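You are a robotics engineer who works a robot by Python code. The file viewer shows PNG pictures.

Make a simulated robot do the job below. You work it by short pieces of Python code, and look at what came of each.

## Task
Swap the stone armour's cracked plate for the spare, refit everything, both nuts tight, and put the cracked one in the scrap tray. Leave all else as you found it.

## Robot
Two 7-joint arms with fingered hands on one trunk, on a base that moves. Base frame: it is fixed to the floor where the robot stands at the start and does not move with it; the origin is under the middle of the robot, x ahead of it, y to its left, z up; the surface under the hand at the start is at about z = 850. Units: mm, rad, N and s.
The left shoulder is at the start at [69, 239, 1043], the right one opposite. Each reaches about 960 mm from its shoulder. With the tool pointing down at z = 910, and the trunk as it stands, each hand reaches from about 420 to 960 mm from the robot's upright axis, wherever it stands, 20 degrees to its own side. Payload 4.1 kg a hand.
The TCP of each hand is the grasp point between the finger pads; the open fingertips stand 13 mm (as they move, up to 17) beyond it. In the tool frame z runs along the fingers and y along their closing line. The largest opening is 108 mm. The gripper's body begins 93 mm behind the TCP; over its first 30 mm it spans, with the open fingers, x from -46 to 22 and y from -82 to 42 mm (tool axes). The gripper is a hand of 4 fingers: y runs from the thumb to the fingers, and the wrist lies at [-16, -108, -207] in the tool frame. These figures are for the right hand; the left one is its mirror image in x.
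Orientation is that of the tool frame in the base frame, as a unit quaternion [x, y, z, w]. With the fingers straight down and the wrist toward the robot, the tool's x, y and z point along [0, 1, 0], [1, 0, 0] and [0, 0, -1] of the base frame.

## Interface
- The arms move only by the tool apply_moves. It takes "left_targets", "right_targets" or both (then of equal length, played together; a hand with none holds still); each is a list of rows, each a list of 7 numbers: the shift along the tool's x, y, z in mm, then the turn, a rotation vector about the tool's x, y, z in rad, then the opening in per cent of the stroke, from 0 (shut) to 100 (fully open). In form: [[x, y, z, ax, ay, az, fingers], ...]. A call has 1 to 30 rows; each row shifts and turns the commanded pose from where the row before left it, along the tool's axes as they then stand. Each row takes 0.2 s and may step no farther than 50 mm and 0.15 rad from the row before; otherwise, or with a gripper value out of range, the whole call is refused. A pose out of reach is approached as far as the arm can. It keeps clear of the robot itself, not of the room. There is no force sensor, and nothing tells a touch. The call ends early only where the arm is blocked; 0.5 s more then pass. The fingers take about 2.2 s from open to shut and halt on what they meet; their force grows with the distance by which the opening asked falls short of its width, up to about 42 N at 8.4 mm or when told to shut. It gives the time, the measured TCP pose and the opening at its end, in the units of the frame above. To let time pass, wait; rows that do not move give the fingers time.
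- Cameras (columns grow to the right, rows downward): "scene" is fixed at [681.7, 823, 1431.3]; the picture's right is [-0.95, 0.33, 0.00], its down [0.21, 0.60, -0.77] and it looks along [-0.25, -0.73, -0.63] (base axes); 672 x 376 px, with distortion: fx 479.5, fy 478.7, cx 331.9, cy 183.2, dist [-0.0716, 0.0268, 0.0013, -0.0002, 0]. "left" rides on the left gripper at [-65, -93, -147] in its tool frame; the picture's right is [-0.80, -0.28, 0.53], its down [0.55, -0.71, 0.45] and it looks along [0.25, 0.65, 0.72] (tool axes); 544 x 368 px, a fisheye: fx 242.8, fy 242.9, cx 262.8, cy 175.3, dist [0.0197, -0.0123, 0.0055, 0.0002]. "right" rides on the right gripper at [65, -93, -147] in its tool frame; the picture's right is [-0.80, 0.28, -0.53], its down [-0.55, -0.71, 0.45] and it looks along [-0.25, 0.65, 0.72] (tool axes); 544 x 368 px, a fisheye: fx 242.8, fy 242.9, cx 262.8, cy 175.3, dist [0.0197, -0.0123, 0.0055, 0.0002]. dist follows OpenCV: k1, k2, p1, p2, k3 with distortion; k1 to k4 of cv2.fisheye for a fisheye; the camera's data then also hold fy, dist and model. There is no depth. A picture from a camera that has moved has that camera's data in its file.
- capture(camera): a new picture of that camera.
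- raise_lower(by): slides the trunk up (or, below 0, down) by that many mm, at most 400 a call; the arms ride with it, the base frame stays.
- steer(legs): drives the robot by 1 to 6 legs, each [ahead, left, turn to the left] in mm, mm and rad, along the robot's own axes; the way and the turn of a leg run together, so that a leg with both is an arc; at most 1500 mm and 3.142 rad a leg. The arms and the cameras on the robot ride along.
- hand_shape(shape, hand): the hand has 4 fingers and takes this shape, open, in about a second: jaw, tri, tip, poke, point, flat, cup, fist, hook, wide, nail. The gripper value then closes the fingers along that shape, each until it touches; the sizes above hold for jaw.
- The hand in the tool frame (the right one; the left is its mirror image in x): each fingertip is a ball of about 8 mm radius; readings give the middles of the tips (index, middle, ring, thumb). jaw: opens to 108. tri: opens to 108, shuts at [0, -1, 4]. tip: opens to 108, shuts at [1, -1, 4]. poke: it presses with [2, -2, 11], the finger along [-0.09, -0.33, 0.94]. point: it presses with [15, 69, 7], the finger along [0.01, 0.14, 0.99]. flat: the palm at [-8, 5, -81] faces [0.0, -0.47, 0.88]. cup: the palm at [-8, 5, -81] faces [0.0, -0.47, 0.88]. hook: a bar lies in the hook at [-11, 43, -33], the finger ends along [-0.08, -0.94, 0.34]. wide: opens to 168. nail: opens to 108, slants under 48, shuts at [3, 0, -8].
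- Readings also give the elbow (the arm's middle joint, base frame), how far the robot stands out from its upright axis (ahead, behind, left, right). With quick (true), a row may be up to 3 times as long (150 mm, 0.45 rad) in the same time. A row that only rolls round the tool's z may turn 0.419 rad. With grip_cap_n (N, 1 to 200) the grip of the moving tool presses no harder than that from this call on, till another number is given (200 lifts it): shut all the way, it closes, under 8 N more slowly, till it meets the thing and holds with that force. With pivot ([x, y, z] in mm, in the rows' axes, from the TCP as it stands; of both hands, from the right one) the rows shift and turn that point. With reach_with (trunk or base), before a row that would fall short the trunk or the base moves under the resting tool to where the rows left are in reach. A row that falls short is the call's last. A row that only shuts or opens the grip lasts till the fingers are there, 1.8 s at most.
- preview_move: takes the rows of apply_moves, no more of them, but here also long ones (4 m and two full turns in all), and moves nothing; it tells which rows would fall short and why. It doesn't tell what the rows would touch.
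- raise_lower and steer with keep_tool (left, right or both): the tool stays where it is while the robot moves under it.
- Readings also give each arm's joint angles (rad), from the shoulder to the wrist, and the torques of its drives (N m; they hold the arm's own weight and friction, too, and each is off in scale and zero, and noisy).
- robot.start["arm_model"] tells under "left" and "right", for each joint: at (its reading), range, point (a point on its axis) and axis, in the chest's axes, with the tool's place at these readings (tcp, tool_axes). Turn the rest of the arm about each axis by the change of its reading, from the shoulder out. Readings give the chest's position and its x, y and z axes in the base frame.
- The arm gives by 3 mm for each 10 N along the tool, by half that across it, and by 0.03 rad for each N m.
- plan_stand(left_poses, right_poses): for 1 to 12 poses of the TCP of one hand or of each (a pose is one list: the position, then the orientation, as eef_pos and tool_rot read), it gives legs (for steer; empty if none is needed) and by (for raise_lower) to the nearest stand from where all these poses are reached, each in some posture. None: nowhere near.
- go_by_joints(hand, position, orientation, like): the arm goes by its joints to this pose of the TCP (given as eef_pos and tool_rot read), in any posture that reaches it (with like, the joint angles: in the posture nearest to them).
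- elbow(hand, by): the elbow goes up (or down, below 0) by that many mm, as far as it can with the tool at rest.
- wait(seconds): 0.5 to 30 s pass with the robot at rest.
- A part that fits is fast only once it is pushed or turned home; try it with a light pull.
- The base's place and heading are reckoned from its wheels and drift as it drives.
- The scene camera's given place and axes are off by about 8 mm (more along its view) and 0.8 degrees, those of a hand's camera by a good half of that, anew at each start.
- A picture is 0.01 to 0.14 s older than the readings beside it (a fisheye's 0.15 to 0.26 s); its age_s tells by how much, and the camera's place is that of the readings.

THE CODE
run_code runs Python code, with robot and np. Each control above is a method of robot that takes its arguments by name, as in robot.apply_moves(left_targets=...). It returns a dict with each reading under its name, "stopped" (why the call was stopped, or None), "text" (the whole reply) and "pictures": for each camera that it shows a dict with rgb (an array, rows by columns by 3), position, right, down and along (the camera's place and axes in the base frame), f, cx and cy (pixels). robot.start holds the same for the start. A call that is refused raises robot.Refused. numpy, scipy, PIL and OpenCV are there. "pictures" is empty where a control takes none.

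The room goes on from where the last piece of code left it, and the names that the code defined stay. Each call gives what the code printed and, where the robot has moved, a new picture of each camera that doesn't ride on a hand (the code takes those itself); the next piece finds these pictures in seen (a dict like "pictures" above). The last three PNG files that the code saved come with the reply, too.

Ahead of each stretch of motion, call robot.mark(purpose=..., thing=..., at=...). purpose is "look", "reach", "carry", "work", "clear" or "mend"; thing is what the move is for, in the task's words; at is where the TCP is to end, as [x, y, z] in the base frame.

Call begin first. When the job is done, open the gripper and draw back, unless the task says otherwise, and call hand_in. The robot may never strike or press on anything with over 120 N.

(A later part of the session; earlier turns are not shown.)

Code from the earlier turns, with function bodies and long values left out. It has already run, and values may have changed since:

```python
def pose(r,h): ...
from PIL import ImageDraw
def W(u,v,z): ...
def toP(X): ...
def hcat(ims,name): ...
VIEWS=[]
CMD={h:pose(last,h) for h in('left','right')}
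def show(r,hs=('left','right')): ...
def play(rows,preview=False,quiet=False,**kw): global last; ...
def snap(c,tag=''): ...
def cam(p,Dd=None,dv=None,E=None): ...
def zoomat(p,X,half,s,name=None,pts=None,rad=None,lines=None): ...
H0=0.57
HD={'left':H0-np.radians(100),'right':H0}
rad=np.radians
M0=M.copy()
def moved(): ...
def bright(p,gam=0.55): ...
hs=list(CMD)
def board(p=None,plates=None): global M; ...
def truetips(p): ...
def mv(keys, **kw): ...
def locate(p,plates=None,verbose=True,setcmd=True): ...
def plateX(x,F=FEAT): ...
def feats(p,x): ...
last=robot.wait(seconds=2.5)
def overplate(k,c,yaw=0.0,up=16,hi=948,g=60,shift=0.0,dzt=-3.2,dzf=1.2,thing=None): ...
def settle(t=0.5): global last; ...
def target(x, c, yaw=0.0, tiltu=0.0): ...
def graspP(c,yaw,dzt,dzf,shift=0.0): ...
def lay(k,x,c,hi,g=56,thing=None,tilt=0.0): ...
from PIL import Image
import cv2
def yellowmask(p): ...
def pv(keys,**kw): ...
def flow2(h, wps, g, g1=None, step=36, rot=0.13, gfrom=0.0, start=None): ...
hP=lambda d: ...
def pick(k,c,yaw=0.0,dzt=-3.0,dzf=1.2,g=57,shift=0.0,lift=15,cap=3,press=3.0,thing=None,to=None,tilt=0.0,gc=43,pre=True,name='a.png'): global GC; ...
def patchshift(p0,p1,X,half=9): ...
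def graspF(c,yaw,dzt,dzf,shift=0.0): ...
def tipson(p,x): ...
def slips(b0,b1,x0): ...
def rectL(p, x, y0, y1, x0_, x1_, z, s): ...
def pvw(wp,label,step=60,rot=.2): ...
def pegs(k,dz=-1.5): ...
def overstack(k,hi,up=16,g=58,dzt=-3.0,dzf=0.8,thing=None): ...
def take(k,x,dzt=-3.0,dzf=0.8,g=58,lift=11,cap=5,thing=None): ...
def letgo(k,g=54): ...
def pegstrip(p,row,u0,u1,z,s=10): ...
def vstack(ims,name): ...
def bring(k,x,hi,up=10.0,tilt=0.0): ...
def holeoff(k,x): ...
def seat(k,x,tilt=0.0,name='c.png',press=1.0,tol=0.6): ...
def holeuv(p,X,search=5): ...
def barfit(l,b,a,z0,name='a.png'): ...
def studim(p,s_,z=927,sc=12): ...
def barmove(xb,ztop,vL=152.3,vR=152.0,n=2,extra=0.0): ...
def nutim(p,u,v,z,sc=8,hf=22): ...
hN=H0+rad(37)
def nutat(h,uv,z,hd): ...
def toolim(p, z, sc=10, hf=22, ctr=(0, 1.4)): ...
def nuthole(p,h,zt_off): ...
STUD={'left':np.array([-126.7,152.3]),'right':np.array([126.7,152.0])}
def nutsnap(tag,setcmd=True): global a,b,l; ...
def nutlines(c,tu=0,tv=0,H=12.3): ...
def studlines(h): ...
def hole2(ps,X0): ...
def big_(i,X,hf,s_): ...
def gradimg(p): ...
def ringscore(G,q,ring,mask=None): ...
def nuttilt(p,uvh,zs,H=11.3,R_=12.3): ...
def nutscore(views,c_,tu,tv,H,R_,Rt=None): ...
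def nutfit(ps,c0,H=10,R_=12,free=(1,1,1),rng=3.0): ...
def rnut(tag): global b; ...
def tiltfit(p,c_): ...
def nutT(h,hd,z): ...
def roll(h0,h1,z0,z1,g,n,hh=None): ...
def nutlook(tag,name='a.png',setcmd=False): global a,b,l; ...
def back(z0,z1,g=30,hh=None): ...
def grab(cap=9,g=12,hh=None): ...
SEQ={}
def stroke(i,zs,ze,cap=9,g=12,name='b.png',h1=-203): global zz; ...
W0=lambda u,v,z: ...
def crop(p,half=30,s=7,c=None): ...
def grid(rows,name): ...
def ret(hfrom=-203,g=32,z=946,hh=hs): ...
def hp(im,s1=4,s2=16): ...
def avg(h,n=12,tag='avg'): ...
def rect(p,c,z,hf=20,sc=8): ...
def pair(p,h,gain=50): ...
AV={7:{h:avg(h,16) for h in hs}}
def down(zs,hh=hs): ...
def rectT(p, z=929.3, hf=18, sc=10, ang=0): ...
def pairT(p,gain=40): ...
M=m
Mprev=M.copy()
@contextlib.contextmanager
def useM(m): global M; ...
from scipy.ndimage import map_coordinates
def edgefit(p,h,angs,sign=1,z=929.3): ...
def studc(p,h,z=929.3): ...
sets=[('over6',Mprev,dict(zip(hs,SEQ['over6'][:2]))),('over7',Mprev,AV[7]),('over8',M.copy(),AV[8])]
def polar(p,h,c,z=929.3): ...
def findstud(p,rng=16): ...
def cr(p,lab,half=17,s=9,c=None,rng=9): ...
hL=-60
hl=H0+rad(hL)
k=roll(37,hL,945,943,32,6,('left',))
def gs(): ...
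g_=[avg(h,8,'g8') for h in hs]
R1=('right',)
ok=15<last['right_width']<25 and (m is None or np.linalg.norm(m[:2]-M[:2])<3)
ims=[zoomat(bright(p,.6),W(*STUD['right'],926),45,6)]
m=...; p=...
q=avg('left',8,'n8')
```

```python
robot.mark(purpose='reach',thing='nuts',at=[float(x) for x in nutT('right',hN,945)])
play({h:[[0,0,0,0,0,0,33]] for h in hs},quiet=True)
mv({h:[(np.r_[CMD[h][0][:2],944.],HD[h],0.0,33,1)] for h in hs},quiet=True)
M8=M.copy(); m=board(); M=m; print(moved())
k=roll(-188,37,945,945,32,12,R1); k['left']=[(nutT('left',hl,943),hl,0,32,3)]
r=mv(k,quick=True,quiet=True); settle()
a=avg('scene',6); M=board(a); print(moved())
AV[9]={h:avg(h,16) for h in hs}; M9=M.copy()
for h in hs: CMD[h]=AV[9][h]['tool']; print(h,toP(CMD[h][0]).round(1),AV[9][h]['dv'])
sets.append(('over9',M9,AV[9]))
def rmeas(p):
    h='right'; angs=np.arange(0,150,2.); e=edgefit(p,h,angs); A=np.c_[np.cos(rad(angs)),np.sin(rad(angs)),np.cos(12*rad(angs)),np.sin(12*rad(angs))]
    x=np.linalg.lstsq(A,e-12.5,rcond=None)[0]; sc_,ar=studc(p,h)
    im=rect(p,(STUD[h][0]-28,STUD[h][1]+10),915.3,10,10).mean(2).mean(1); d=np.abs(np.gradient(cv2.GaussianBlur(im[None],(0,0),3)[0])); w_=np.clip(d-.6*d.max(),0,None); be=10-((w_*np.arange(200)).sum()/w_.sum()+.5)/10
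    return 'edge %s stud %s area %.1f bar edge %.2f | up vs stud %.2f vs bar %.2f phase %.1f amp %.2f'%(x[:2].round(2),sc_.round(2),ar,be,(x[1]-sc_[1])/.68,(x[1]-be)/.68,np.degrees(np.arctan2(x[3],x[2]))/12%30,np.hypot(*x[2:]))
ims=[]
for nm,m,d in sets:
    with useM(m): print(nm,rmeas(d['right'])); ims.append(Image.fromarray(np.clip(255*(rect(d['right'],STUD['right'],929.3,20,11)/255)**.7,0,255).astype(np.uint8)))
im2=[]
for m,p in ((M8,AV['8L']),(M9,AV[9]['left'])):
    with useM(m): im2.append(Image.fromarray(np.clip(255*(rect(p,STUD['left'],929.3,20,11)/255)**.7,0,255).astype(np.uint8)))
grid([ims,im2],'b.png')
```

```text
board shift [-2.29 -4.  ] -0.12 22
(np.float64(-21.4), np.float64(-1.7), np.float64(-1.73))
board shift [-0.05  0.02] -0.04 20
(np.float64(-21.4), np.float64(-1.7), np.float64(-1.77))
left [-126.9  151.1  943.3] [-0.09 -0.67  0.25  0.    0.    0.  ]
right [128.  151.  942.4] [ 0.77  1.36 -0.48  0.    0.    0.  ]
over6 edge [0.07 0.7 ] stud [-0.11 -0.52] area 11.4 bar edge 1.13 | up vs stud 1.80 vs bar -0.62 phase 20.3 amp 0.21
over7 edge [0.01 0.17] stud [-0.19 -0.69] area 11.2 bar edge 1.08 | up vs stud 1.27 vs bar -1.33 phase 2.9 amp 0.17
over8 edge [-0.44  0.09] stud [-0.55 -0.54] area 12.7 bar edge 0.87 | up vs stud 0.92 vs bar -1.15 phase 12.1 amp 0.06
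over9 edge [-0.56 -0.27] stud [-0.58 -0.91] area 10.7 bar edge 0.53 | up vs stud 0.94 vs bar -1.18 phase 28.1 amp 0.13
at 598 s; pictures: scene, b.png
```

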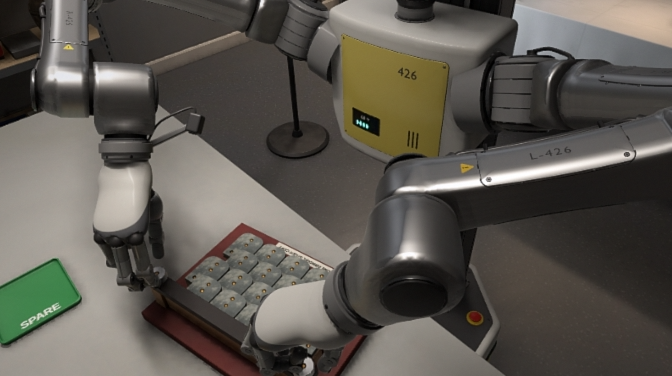

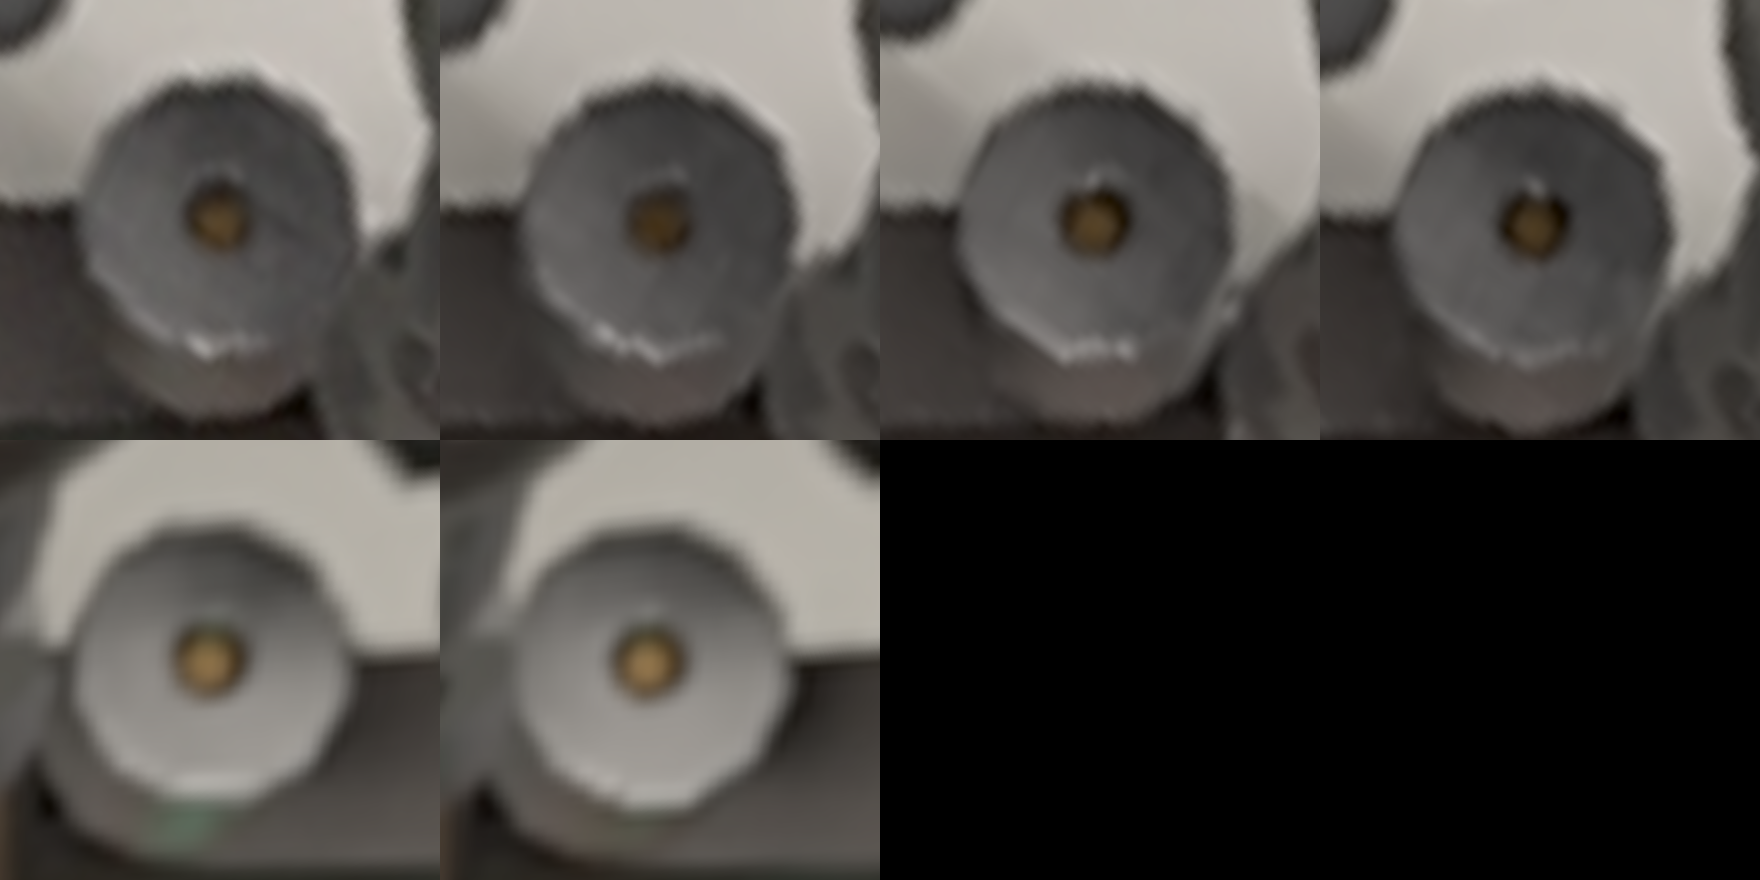

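```python
def phase(p,angs=None):
    h=p['cam']; angs=np.arange(10,166,1.) if angs is None else angs; e=edgefit(p,h,angs)
    A=np.c_[np.ones(len(angs)),np.cos(rad(angs)),np.sin(rad(angs)),np.cos(12*rad(angs)),np.sin(12*rad(angs))]; x=np.linalg.lstsq(A,e,rcond=None)[0]
    return round(float(np.degrees(np.arctan2(x[4],x[3]))/12%30),1),round(float(np.hypot(*x[3:])),2)
with useM(M8): print('8L',phase(AV['8L']),phase(AV[8]['right']))
print('9',[phase(AV[9][h]) for h in hs])
robot.mark(purpose='reach',thing='nuts',at=[float(x) for x in nutT('right',hN,928)])
mv({'left':[(nutT('left',hl,936),hl,0,31,1),(nutT('left',hl,928.5),hl,0,29,1)],'right':[(nutT('right',hN,936),hN,0,31,1),(nutT('right',hN,928.5),hN,0,29,1)]},quiet=True)
robot.mark(purpose='work',thing='nuts',at=[float(x) for x in nutT('right',H0+rad(5),928.5)])
grab(25,13); gs()
g_=[avg(h,8,'g9') for h in hs]; SEQ['g9']=g_
print([toP(p['tool'][0]).round(1) for p in g_])
hcat([zoomat(bright(p,.6),W(*STUD[p['cam']],926),45,6) for p in g_],'b.png')
board()
```

```text
8L (19.7, 0.16) (14.0, 0.05)
9 [(22.0, 0.2), (27.9, 0.14)]
[('left', [-129.0, 152.6, 929.0], 17.6, [[-9.0, 17.0, 4.1], [9.9, 15.0, 3.9], [-0.1, -16.6, 2.1]]), ('right', [128.1, 150.5, 931.5], 17.6, [[9.9, 15.2, 4.3], [-9.2, 16.4, 4.1], [-0.2, -16.8, 2.0]])]
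[array([-129. ,  151.6,  928.5]), array([126.7, 151.8, 930.7])]
board shift [-0.01  0.05] -0.06 24
at 602 s; pictures: scene, b.png
```

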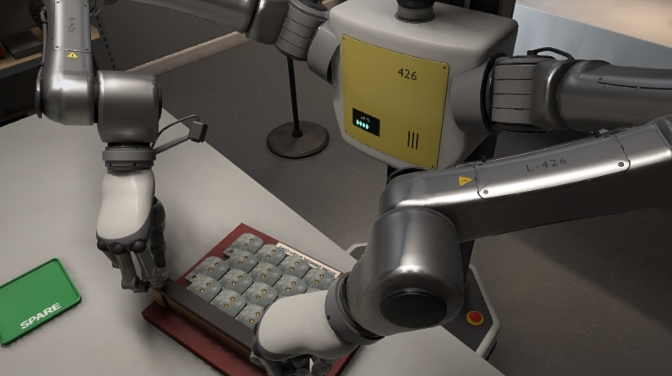

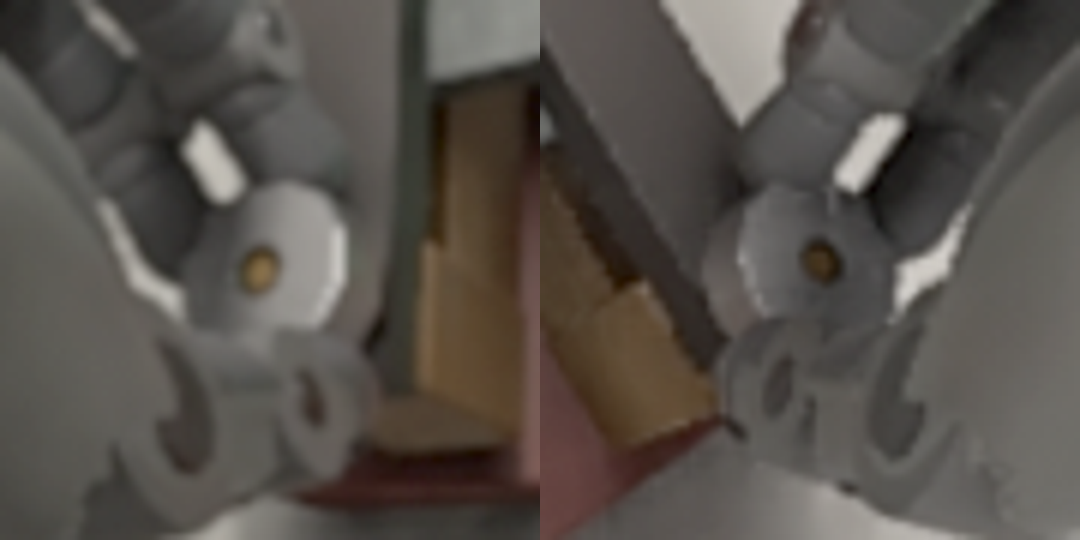

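```python
def snug(d0,d1,zl,zr,n=2):
    k=roll(hL-d0,hL-d1,zl,zl,13,n,('left',)); k.update(roll(37-d0,37-d1,zr,zr,13,n,R1)); return mv(k,quiet=True)
rows=[[Image.fromarray(np.clip(255*(rectT(p,929.3,18,12)/255)**.6,0,255).astype(np.uint8))] for p in g_]; SN=[g_]
for d0,d1 in ((0,15),(15,30),(30,45)):
    r=snug(d0,d1,928.5,927.3); show(r); m=board()
    q=[avg(h,8,'snug') for h in hs]; SN.append(q)
    for i in (0,1): rows[i].append(Image.fromarray(np.clip(255*(rectT(q[i],929.3,18,12)/255)**.6,0,255).astype(np.uint8)))
    if min(last[h+'_width'] for h in hs)<12 or np.linalg.norm(m[:2]-M[:2])>4: break
grid(rows,'b.png')
```

```text
t=602.9 left: P[-130.2  152.1  927.5] hd -79.9 err [-0.8  1.3 -1. ] [ 0.   -0.    0.14] w 19.3 elbow [ 225.  657. 1221.] q [1.862, 1.325, -1.723, 2.023, 2.21, -0.747, -0.492] stop None
    tips [[-9.1, 18.3, 3.9], [10.6, 13.8, 2.8]] [0.4, -14.9, 1.3] tau [19.57, 2.74, 10.16, -1.95, -0.47, 0.78, 0.02]
t=602.9 right: P[127.9 150.1 932.2] hd 16.8 err [-0.5 -0.7  4.9] [ 0.07 -0.14 -0.19] w 17.2 elbow [ 775.  -77. 1263.] q [2.016, 0.995, -1.826, 1.84, -1.655, 0.803, -2.155] stop None
    tips [[11.3, 13.8, 3.5], [-10.5, 17.0, 4.0]] [-0.1, -15.7, 2.1] tau [23.62, 3.51, 7.25, -0.66, 0.93, 0.56, 0.05]
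board shift [ 0.03 -0.15] -0.1 24
t=603.8 left: P[-128.6  153.5  928.7] hd -94.9 err [0.9 0.6 0.2] [-0.33 -0.1   0.11] w 18.3 elbow [ 248.  660. 1200.] q [1.785, 1.276, -1.609, 1.892, 2.381, -0.932, -0.841] stop None
    tips [[-9.1, 18.3, 3.9], [10.7, 14.7, 4.1]] [0.4, -14.9, 1.3] tau [20.32, 3.01, 9.87, -0.92, 0.47, -0.23, 0.11]
t=603.8 right: P[126.8 149.9 931.4] hd 2.1 err [-1.  -0.1  4.1] [-0.1  -0.21  0.18] w 17.0 elbow [ 761.  -50. 1281.] q [2.091, 0.922, -1.873, 1.85, -1.717, 0.934, -1.812] stop None
    tips [[11.3, 13.8, 3.5], [-10.5, 17.0, 4.0]] [0.6, -17.0, 1.9] tau [23.22, 5.01, 5.7, -2.61, 0.09, 1.35, 0.05]
board shift [ 0.11 -0.29] -0.1 22
t=604.7 left: P[-128.2  155.2  927.9] hd -110.0 err [ 2.   1.  -0.6] [-0.42 -0.3   0.06] w 18.7 elbow [ 271.  665. 1188.] q [1.717, 1.211, -1.51, 1.778, 2.454, -1.134, -1.096] stop None
    tips [[-10.1, 18.8, 4.1], [11.1, 14.7, 4.3]] [0.2, -14.1, 2.2] tau [21.98, 6.62, 9.28, -1.42, 0.02, -1.54, 0.09]
t=604.7 right: P[123.7 149.5 930.3] hd -13.1 err [-2.9  1.9  3. ] [ 0.13 -0.22 -0.01] w 16.7 elbow [ 749.  -19. 1292.] q [2.128, 0.843, -1.887, 1.831, -1.717, 1.087, -1.531] stop None
    tips [[8.4, 11.5, 4.5], [-9.2, 16.6, 4.8]] [0.4, -16.3, 2.2] tau [22.52, 7.32, 3.25, -2.57, -0.36, 2.88, -0.16]
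board shift [ 1.07 -1.84] -0.38 20
at 605 s; pictures: scene, b.png
```

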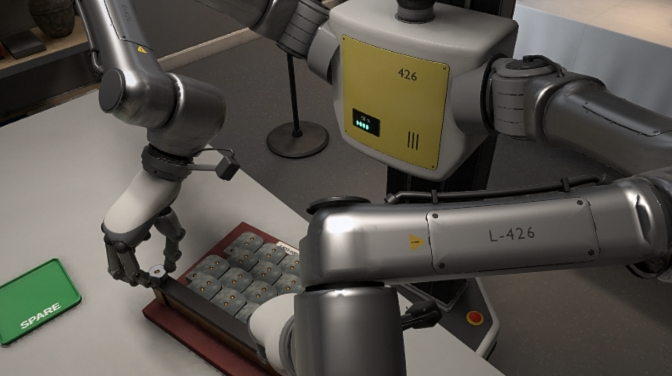

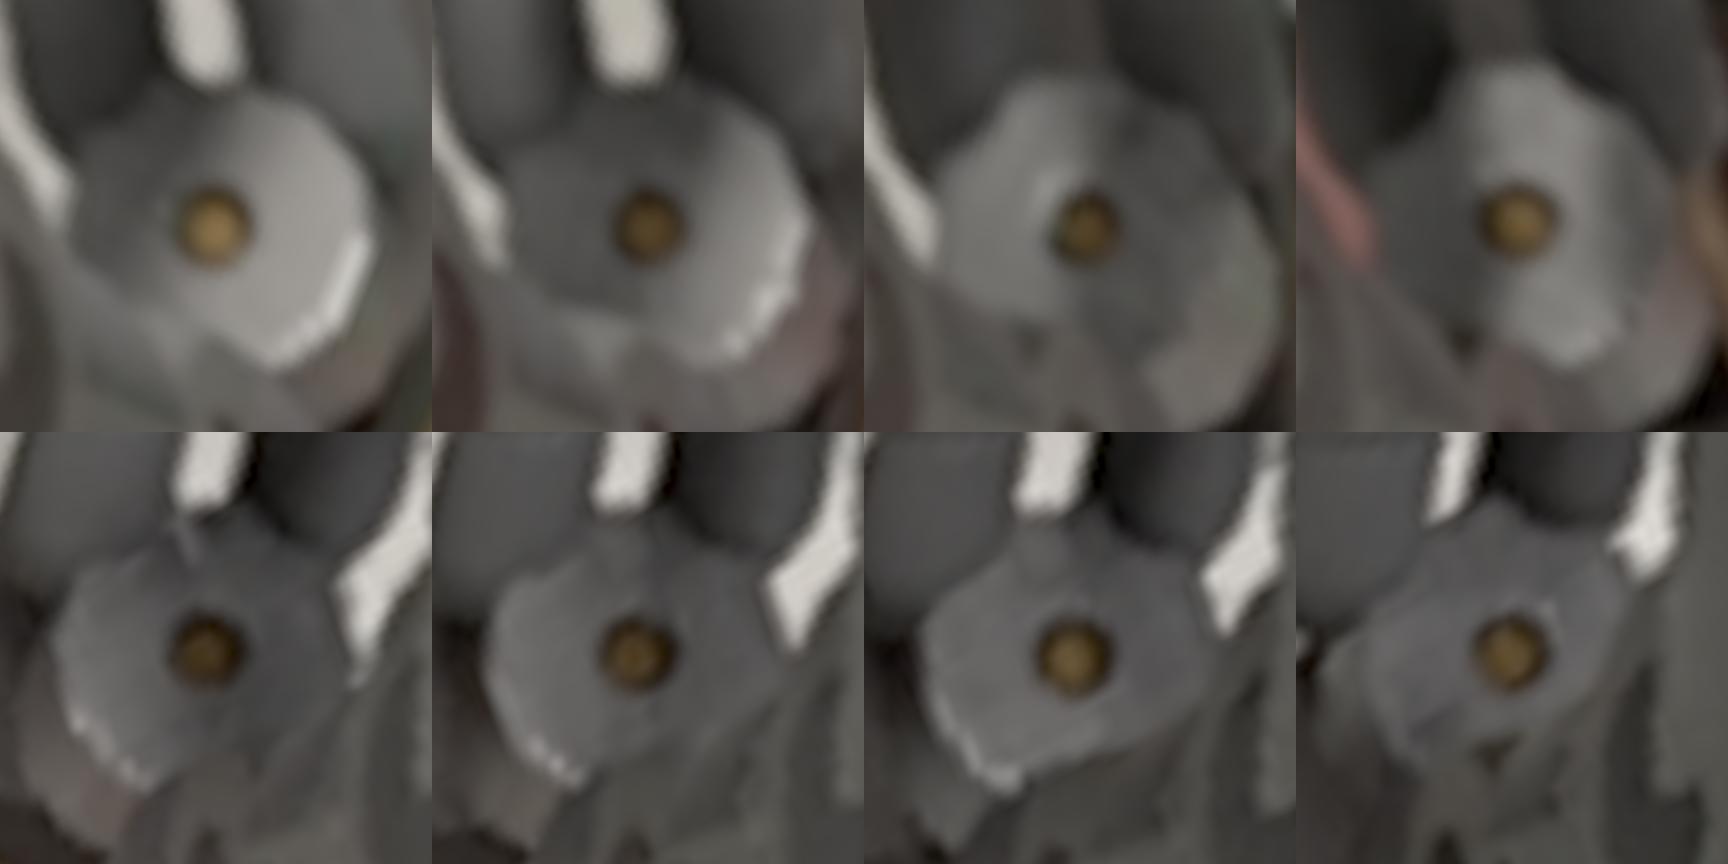

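```python
robot.mark(purpose='clear',thing='nuts',at=[float(x) for x in CMD['right'][0]+[0,0,22]])
play({h:[[0,0,0,0,0,0,36]] for h in hs},quiet=True)
mv({h:[(np.r_[CMD[h][0][:2],948.],HD[h],0.0,36,2)] for h in hs},quiet=True); settle()
a=avg('scene',6); M=board(a); print(moved()); M10=M.copy()
AV[10]={h:avg(h,16) for h in hs}
for h in hs:
    if 'tool' in AV[10][h]: CMD[h]=AV[10][h]['tool']; print(h,toP(CMD[h][0]).round(1))
print('phase',[phase(AV[10][h]) for h in hs], rmeas(AV[10]['right']))
rows=[]
for h in hs:
    r_=[]
    for m,p in ((M9,AV[9][h]),(M10,AV[10][h])):
        with useM(m): r_.append(Image.fromarray(np.clip(255*(rect(p,STUD[h],929.3,20,12)/255)**.7,0,255).astype(np.uint8)))
    rows.append(r_)
grid(rows,'b.png')
hcat([Image.fromarray(bright(AV[10][h],.7)['rgb']).resize((816,552),Image.LANCZOS) for h in hs],'c.png')
```

```text
board shift [ 1.2  -1.99] -0.38 18
(np.float64(-19.8), np.float64(-3.7), np.float64(-2.15))
left [-132.3  153.6  949.2]
right [124.6 152.6 951.2]
phase [(24.9, 0.18), (26.0, 0.38)] edge [-0.14  0.01] stud [-0.48 -0.58] area 13.7 bar edge 3.46 | up vs stud 0.88 vs bar -5.07 phase 23.6 amp 0.23
at 608 s; pictures: scene, b.png, c.png
```

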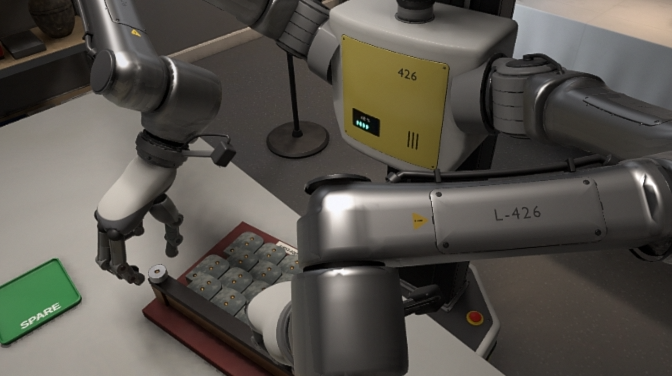

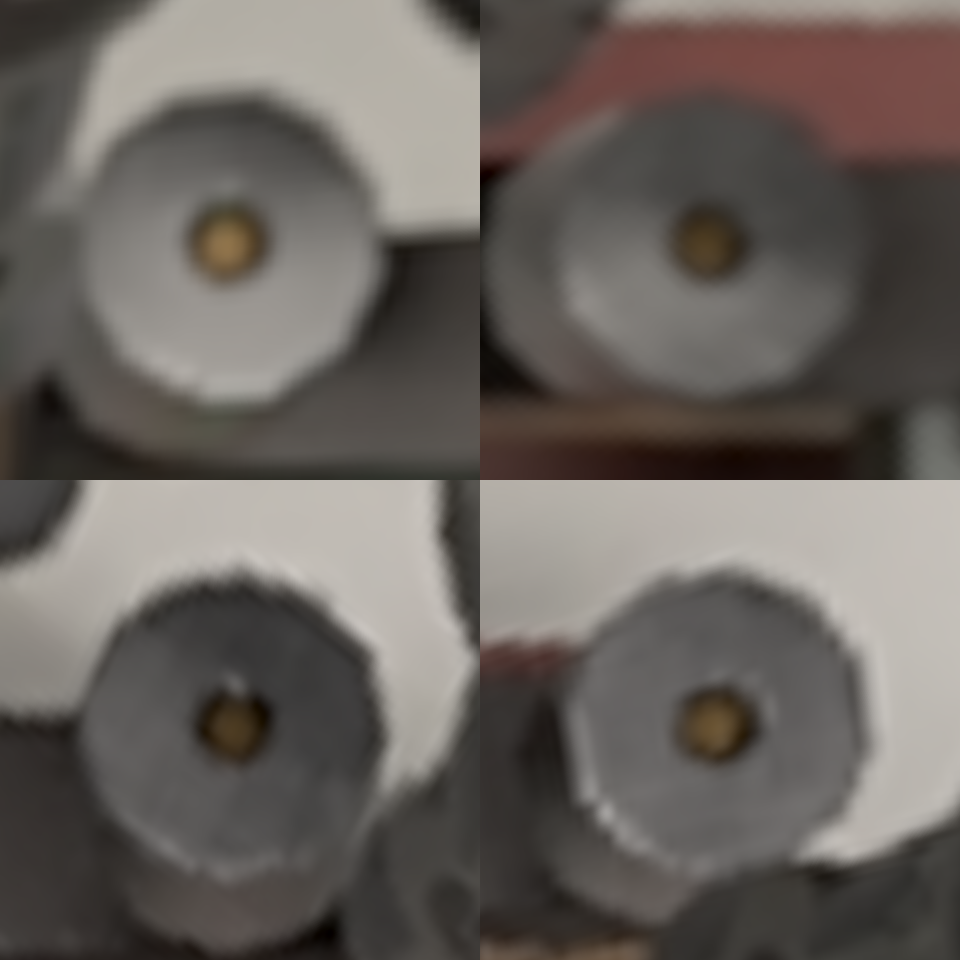

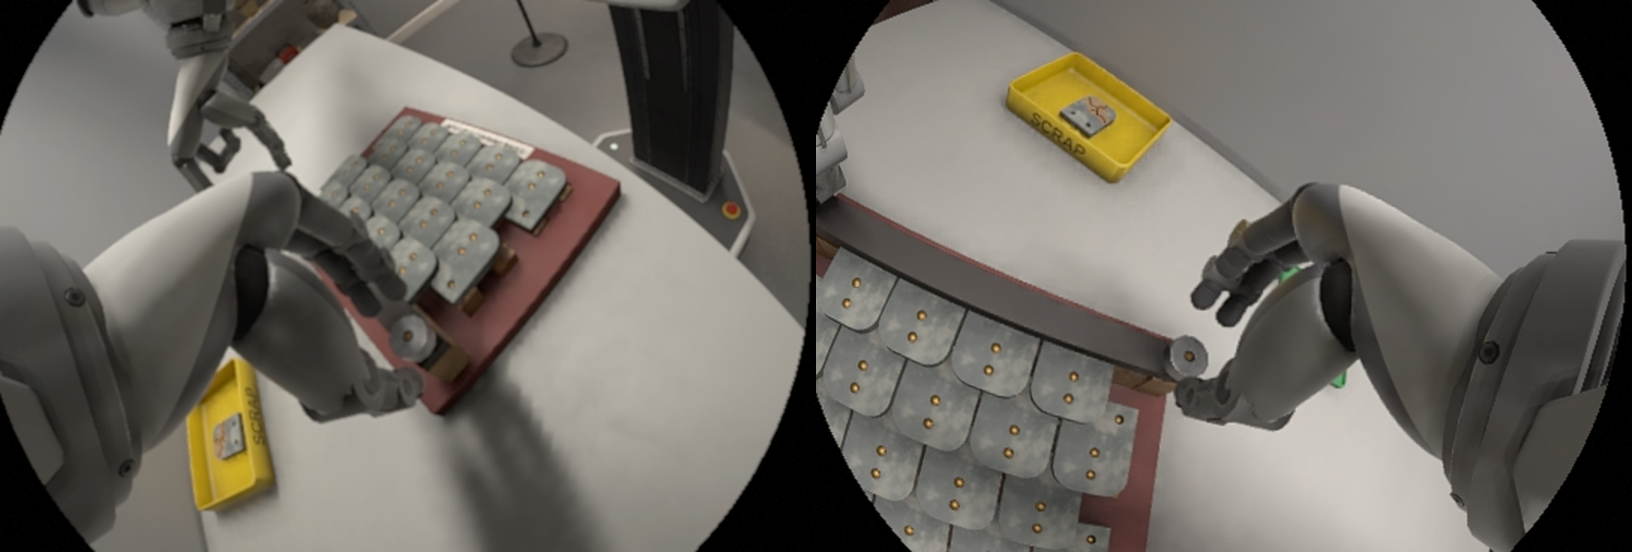

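```python
def polyfit12(p,z=929.3,mask=None,c0=None,show_=False):
    h=p['cam']; im=cv2.GaussianBlur(rect(p,STUD[h],z,20,10),(0,0),2); im=np.log(im+15)
    gx=cv2.Sobel(im,cv2.CV_32F,1,0,ksize=3); gy=-cv2.Sobel(im,cv2.CV_32F,0,1,ksize=3)
    c0=studc(p,h,z)[0]; an=np.radians(np.arange(0,360,1.5)); rr=np.arange(10.6,14.2,.05)
    RR,AA=np.meshgrid(rr,an,indexing='ij'); x=200-.5+10*(c0[0]+RR*np.cos(AA)); y=200-.5-10*(c0[1]+RR*np.sin(AA))
    G=np.sqrt(sum((map_coordinates(gx[...,k],[y,x],order=1)*np.cos(AA)+map_coordinates(gy[...,k],[y,x],order=1)*np.sin(AA))**2 for k in range(3)))
    e=rr[G.argmax(0)]; w=G.max(0); w=np.minimum(w,np.percentile(w,60))*((e>10.8)&(e<14))
    if mask is not None: w=w*mask(np.degrees(an))
    A=np.c_[np.ones(len(an)),np.cos(an),np.sin(an),np.cos(2*an),np.sin(2*an),np.cos(3*an),np.sin(3*an),np.cos(12*an),np.sin(12*an)]; ww=w.copy()
    for it in range(8):
        x_=np.linalg.lstsq(A*ww[:,None],e*ww,rcond=None)[0]; rs=e-A@x_; ww=w/(1+(rs/.25)**2)
    return round(float(np.degrees(np.arctan2(x_[-1],x_[-2]))/12%30),1),round(float(np.hypot(*x_[-2:])),2)
for h in hs:
    out=[]
    for m,p in ((M8,AV['8L'] if h=='left' else AV[8][h]),(M9,AV[9][h]),(M10,AV[10][h])):
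        with useM(m): out.append(polyfit12(p))
    print(h,out)
def ov(p,ph,z=929.3):
    h=p['cam']; im=rect(p,STUD[h],z,17,14); lo,hi=np.percentile(im[100:380,100:380],[2,98]); I=Image.fromarray(np.clip((im-lo)/(hi-lo)*220+20,0,255).astype(np.uint8)); d=ImageDraw.Draw(I); c=studc(p,h,z)[0]
    for k in range(12):
        a_=rad(ph+30*k); d.line([238+14*(c[0]+13.6*np.cos(a_)),238-14*(c[1]+13.6*np.sin(a_)),238+14*(c[0]+15*np.cos(a_)),238-14*(c[1]+15*np.sin(a_))],fill=(0,255,255))
    return I
ims=[]
with useM(M9):
    for p in [AV[9]['left']]+[s[0] for s in SN]: ims.append(ov(p,20))
ims.append(ov(AV[10]['left'],20))
grid([ims[:3],ims[3:]],'b.png')
```

```text
left [(15.1, 0.15), (16.4, 0.11), (0.8, 0.13)]
right [(9.9, 0.1), (4.7, 0.03), (24.8, 0.18)]
at 608 s; pictures: b.png
```

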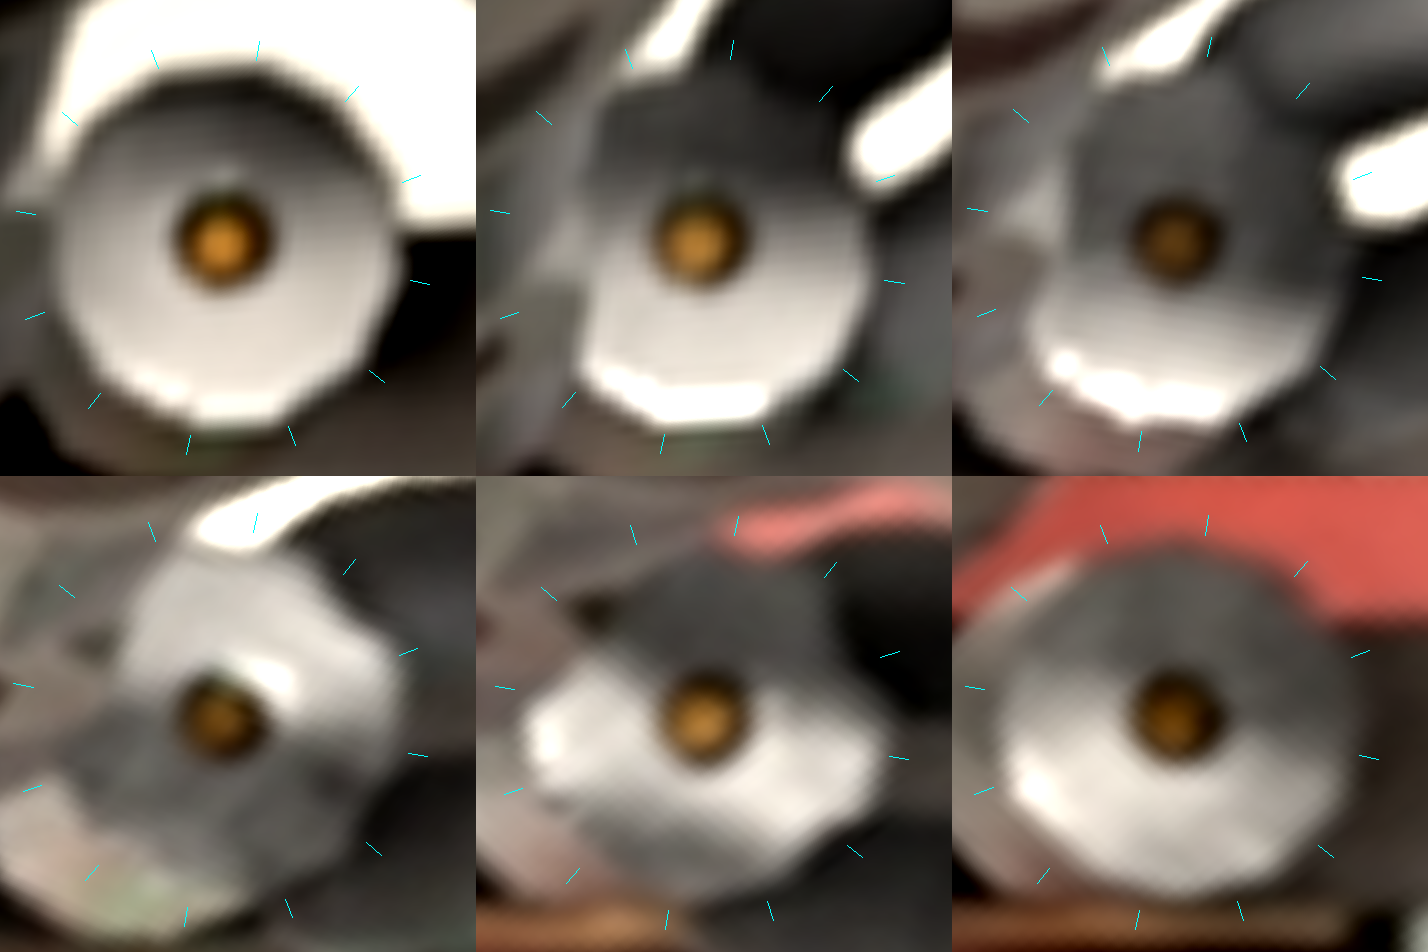

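```python
def relh(p,z=929.3,show=None):
    h=p['cam']; cp=toP(cam(p)['position']); dv=(np.array(STUD[h])-cp[:2])/(cp[2]-z); a0=np.degrees(np.arctan2(dv[1],dv[0]))
    sc_,ar=studc(p,h,z)
    im=cv2.GaussianBlur(rect(p,STUD[h],z,20,10),(0,0),2); rr=np.arange(10.5,14.5,.05); angs=a0+np.arange(-45,46,1.5); e=[]
    for an in angs:
        x=200-.5+10*(sc_[0]+rr*np.cos(rad(an))); y=200-.5-10*(sc_[1]+rr*np.sin(rad(an))); d=np.sqrt(sum(np.gradient(map_coordinates(im[...,k],[y,x],order=1))**2 for k in range(3))); e.append(rr[np.argmax(cv2.GaussianBlur(d[None],(0,0),4)[0])])
    return 'view az %.0f slope %.2f far edge - stud %.2f (sd %.2f) stud along %.2f area %.1f'%(a0,np.hypot(*dv),np.median(e),np.std(e),sc_@dv/np.hypot(*dv),ar)
for nm,m,p in (('L8',M8,AV['8L']),('L9',M9,AV[9]['left']),('L10',M10,AV[10]['left']),('L7 hN',Mprev,AV[7]['left']),('L8 hN',M8,AV[8]['left']),('R6',Mprev,SEQ['over6'][1]),('R7',Mprev,AV[7]['right']),('R8',M8,AV[8]['right']),('R9',M9,AV[9]['right']),('R10',M10,AV[10]['right'])):
    with useM(m): print(nm,relh(p))
ims=[]
with useM(M0):
    for i in (8,10,13,9,11,14):
        p=dict(VIEWS[i]); p['obs']={}
        try:
            res=locate(p,verbose=False,setcmd=False); print(i,p['cam'],res is not None,relh(p)); ims.append(Image.fromarray(np.clip(255*(rect(p,STUD[p['cam']],929.3,20,8)/255)**.7,0,255).astype(np.uint8)))
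        except Exception as e: print(i,e)
hcat(ims,'b.png')
```

```text
L8 view az 59 slope 0.73 far edge - stud 13.15 (sd 0.23) stud along -1.04 area 17.9
L9 view az 60 slope 0.72 far edge - stud 13.05 (sd 0.22) stud along -1.14 area 17.2
L10 view az 15 slope 0.72 far edge - stud 13.40 (sd 0.38) stud along -1.39 area 13.6
L7 hN view az 155 slope 0.70 far edge - stud 13.85 (sd 0.32) stud along 0.93 area 16.6
L8 hN view az 157 slope 0.71 far edge - stud 13.80 (sd 0.71) stud along 0.81 area 17.5
R6 view az 86 slope 0.67 far edge - stud 13.55 (sd 0.30) stud along -0.52 area 11.4
R7 view az 87 slope 0.69 far edge - stud 13.25 (sd 0.19) stud along -0.70 area 11.2
R8 view az 88 slope 0.68 far edge - stud 13.05 (sd 0.15) stud along -0.56 area 12.7
R9 view az 87 slope 0.71 far edge - stud 13.05 (sd 0.19) stud along -0.94 area 10.7
R10 view az 41 slope 0.68 far edge - stud 13.05 (sd 0.21) stud along -0.75 area 13.7
8 left True view az 18 slope 0.51 far edge - stud 12.70 (sd 0.26) stud along -0.25 area 23.5
10 left True view az -87 slope 0.67 far edge - stud 12.85 (sd 0.60) stud along 0.24 area 17.2
13 left True view az -85 slope 0.79 far edge - stud 13.55 (sd 0.63) stud along 0.20 area 12.2
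9 right True view az -52 slope 0.52 far edge - stud 13.35 (sd 0.27) stud along 0.03 area 15.5
11 right True view az -159 slope 0.64 far edge - stud 12.90 (sd 0.79) stud along -0.33 area 17.4
14 right True view az -156 slope 0.75 far edge - stud 13.05 (sd 0.45) stud along -0.26 area 13.4
at 608 s; pictures: b.png
```

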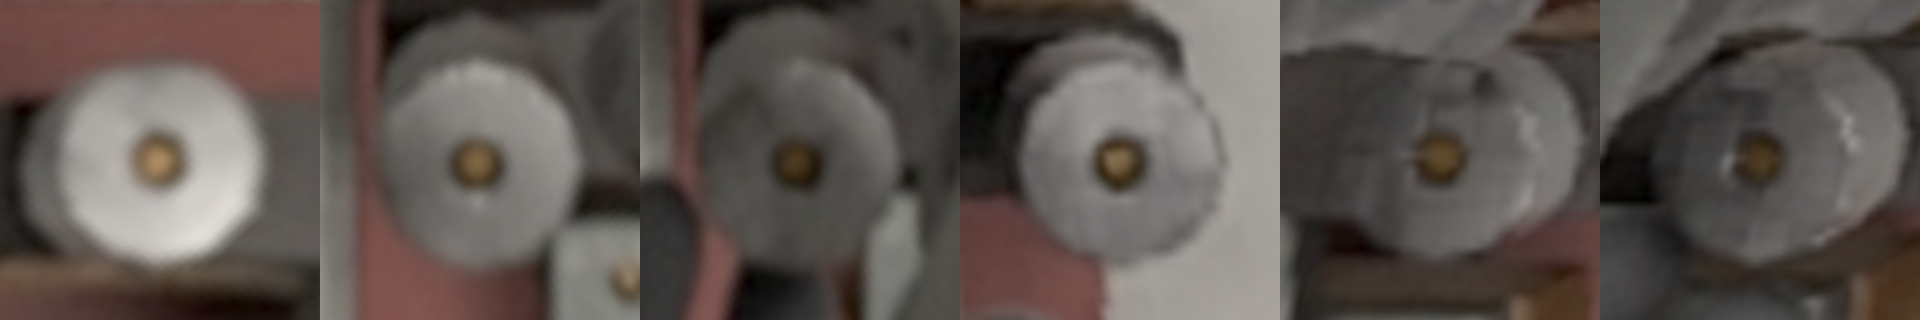

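```python
hL=-25; hl=H0+rad(hL); hr=H0+rad(-8)
robot.mark(purpose='reach',thing='nuts',at=[float(x) for x in nutT('left',hl,928.5)])
k=roll(-105,hL,947,943,32,5,('left',)); k['right']=[(nutT('right',hr,943),hr,0,32,5)]
print(pv(k)); mv(k,quiet=True); settle()
AV[11]={h:avg(h,16) for h in hs}
for h in hs: CMD[h]=AV[11][h]['tool']; print(h,toP(CMD[h][0]).round(1),phase(AV[11][h]),polyfit12(AV[11][h]),relh(AV[11][h]))
mv({'left':[(nutT('left',hl,936),hl,0,31,1),(nutT('left',hl,928.3),hl,0,29,1)],'right':[(nutT('right',hr,936),hr,0,31,1),(nutT('right',hr,928.3),hr,0,29,1)]},quiet=True)
gs()
g_=[snap(h,'g11') for h in hs]
for p in g_: locate(p,setcmd=False)
hcat([ov(AV[11][h],0) for h in hs]+[zoomat(bright(p,.6),W(*STUD[p['cam']],926),40,6) for p in g_],'b.png')
```

```text
every row is in reach
Traceback (most recent call last):
  File "code214", line 4, in <module>
    print(pv(k)); mv(k,quiet=True); settle()
                  ~~^^^^^^^^^^^^^^
  File "code71", line 16, in mv
    r=play(rows,**kw)
  File "code11", line 23, in play
    r=robot.apply_moves(**{h+'_targets':v for h,v in rows.items()},**kw); last=r; LOG.append(r)
Refused: row 1 steps farther than a row can; nothing moved
at 608 s; pictures: scene
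```

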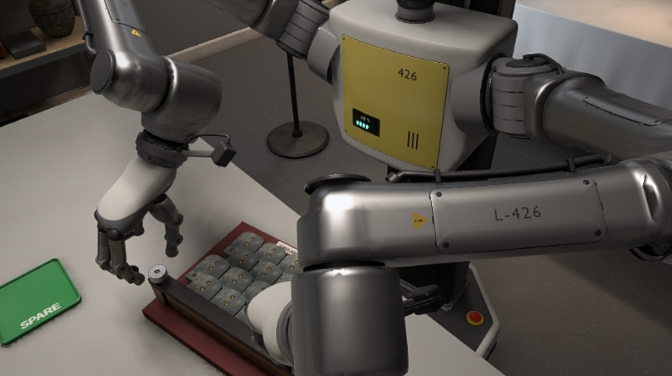

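```python
k=roll(-105,hL,947,943,32,6,('left',)); k['right']=[(nutT('right',hr,943),hr,0,32,6)]
mv(k,quiet=True,quick=True); settle()
AV[11]={h:avg(h,16) for h in hs}
for h in hs: CMD[h]=AV[11][h]['tool']; print(h,toP(CMD[h][0]).round(1),phase(AV[11][h]),polyfit12(AV[11][h]),relh(AV[11][h]))
mv({'left':[(nutT('left',hl,936),hl,0,31,1),(nutT('left',hl,928.3),hl,0,29,1)],'right':[(nutT('right',hr,936),hr,0,31,1),(nutT('right',hr,928.3),hr,0,29,1)]},quiet=True)
gs()
g_=[snap(h,'g11') for h in hs]
for p in g_: locate(p,setcmd=False)
hcat([ov(AV[11][h],0) for h in hs]+[zoomat(bright(p,.6),W(*STUD[p['cam']],926),40,6) for p in g_],'b.png')
```

```text
left [-126.3  151.9  941.7] (2.0, 0.13) (26.9, 0.1) view az 96 slope 0.73 far edge - stud 13.30 (sd 0.21) stud along -0.51 area 18.5
right [128.  149.5 942.6] (16.8, 0.05) (22.8, 0.16) view az 43 slope 0.69 far edge - stud 13.20 (sd 0.18) stud along -0.87 area 13.2
[('left', [-127.5, 150.1, 930.1], 32.5, [[-9.5, 24.2, 4.6], [11.0, 23.2, 4.4], [2.4, -24.0, 3.3]]), ('right', [127.5, 151.0, 927.4], 32.2, [[9.8, 22.5, 3.8], [-9.0, 23.5, 3.7], [-2.0, -23.3, 2.7]])]
left true P [-127.4  150.2  929.6] rot err [-0.24 -0.09  0.07] dv [ 0.1  0.  -0.5  0.1 -0.2  0.2] n 34 rms 0.26 sd [0.15 0.07 0.31] vs cmd [ 0.2 -0.3  1.3]
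right true P [126.9 151.2 928. ] rot err [-0.36 -0.25 -0.1 ] dv [-0.2  0.6  0.6  0.2 -0.2  0.1] n 18 rms 0.26 sd [0.17 0.15 0.51] vs cmd [-0.1  0.6 -0.3]
at 611 s; pictures: scene, b.png
```

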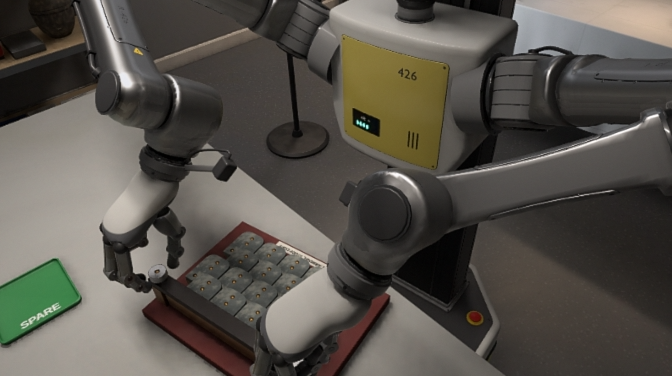

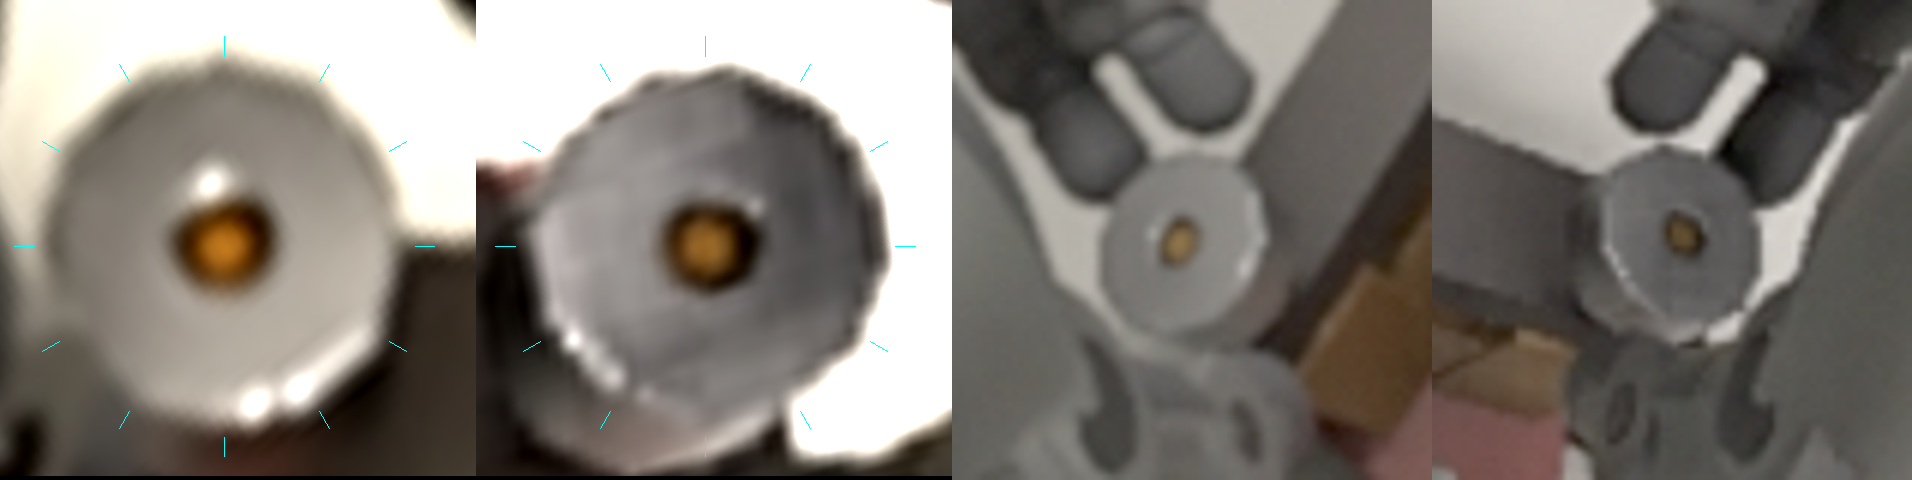

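```python
robot.mark(purpose='work',thing='nuts',at=[float(x) for x in nutT('left',H0+rad(hL-48),928)])
grab(25,13); gs(); mids=[]
for d0,d1 in ((0,24),(24,48)):
    k=roll(hL-d0,hL-d1,927.8,927.8,13,3,('left',)); k.update(roll(-8-d0/4,-8-d1/4,928.3,928.3,13,3,R1)); r=mv(k,quiet=True); show(r); m=board(); mids.append(avg('left',8,'snug2'))
    if min(last[h+'_width'] for h in hs)<12 or np.linalg.norm(m[:2]-M[:2])>4: break
robot.mark(purpose='clear',thing='nuts',at=[float(x) for x in CMD['left'][0]+[0,0,20]])
play({h:[[0,0,0,0,0,0,36]] for h in hs},quiet=True)
mv({h:[(np.r_[CMD[h][0][:2],946.],HD[h],0.0,36,2)] for h in hs},quiet=True); settle()
ims=[ov(AV[11]['left'],0)]+[ov(p,0) for p in mids]
a=avg('scene',6); M=board(a); print(moved()); M12=M.copy()
AV[12]={h:avg(h,16) for h in hs}
for h in hs: CMD[h]=AV[12][h]['tool']; print(h,toP(CMD[h][0]).round(1),phase(AV[12][h]),polyfit12(AV[12][h]),relh(AV[12][h]))
grid([ims,[ov(AV[12][h],0) for h in hs]],'b.png')
```

```text
[('left', [-127.6, 149.8, 929.6], 19.2, [[-10.1, 15.6, 3.5], [10.3, 16.9, 3.9], [0.6, -16.6, 2.5]]), ('right', [127.2, 150.8, 927.1], 19.1, [[10.5, 14.9, 4.3], [-9.0, 17.4, 3.6], [0.1, -17.8, 1.8]])]
t=613.4 left: P[-129.8  151.9  929.2] hd -53.6 err [-0.3  1.6  1.4] [-0.71  0.18  0.08] w 17.8 elbow [ 215.  638. 1269.] q [2.122, 1.33, -2.117, 2.229, 1.651, -0.468, 0.389] stop None
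    tips [[-10.1, 15.6, 3.5], [11.2, 15.6, 2.7]] [0.6, -14.8, 2.3] tau [17.93, -0.78, 8.54, -1.12, -0.56, 0.75, 0.1]
t=613.4 right: P[125.3 151.9 927.4] hd -18.4 err [ 0.1  2.1 -0.9] [-0.45 -0.24  0.31] w 17.8 elbow [ 748.   -7. 1296.] q [2.136, 0.81, -1.908, 1.813, -1.7, 1.138, -1.447] stop None
    tips [[8.5, 13.9, 3.7], [-9.0, 17.4, 3.6]] [-0.6, -16.7, 2.9] tau [24.55, 5.23, 6.61, -1.51, 0.34, 0.82, 0.12]
board shift [-0.05  0.08] -0.06 24
t=614.5 left: P[-129.1  153.8  928.2] hd -77.7 err [1.3 1.5 0.4] [-0.3   0.11 -0.01] w 14.7 elbow [ 226.  652. 1232.] q [1.929, 1.318, -1.806, 2.039, 2.22, -0.696, -0.464] stop None
    tips [[-8.9, 15.4, 4.2], [9.8, 10.2, 2.6]] [0.2, -12.6, 1.4] tau [19.84, 1.47, 10.46, -0.67, 0.26, 0.42, 0.24]
t=614.5 right: P[125.5 151.6 927.5] hd -24.7 err [ 0.1  1.6 -0.8] [-0.34  0.13  0.  ] w 15.1 elbow [ 742.    4. 1296.] q [2.143, 0.782, -1.911, 1.791, -1.67, 1.196, -1.363] stop None
    tips [[9.2, 11.1, 3.1], [-10.3, 13.0, 3.7]] [-0.3, -13.6, 1.4] tau [24.08, 5.43, 6.35, -2.43, -0.26, 0.97, 0.05]
board shift [ 1.29 -0.9 ] 0.27 24
board shift [ 1.31 -0.94] 0.31 22
(np.float64(-18.9), np.float64(-4.7), np.float64(-1.84))
left [-128.8  153.   946.5] (7.8, 0.18) (27.9, 0.16) view az 46 slope 0.70 far edge - stud 13.15 (sd 0.22) stud along -1.35 area 15.4
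right [126.3 152.  945.4] (28.5, 0.19) (22.3, 0.16) view az 29 slope 0.69 far edge - stud 13.25 (sd 0.28) stud along -0.64 area 12.4
at 618 s; pictures: scene, b.png
```

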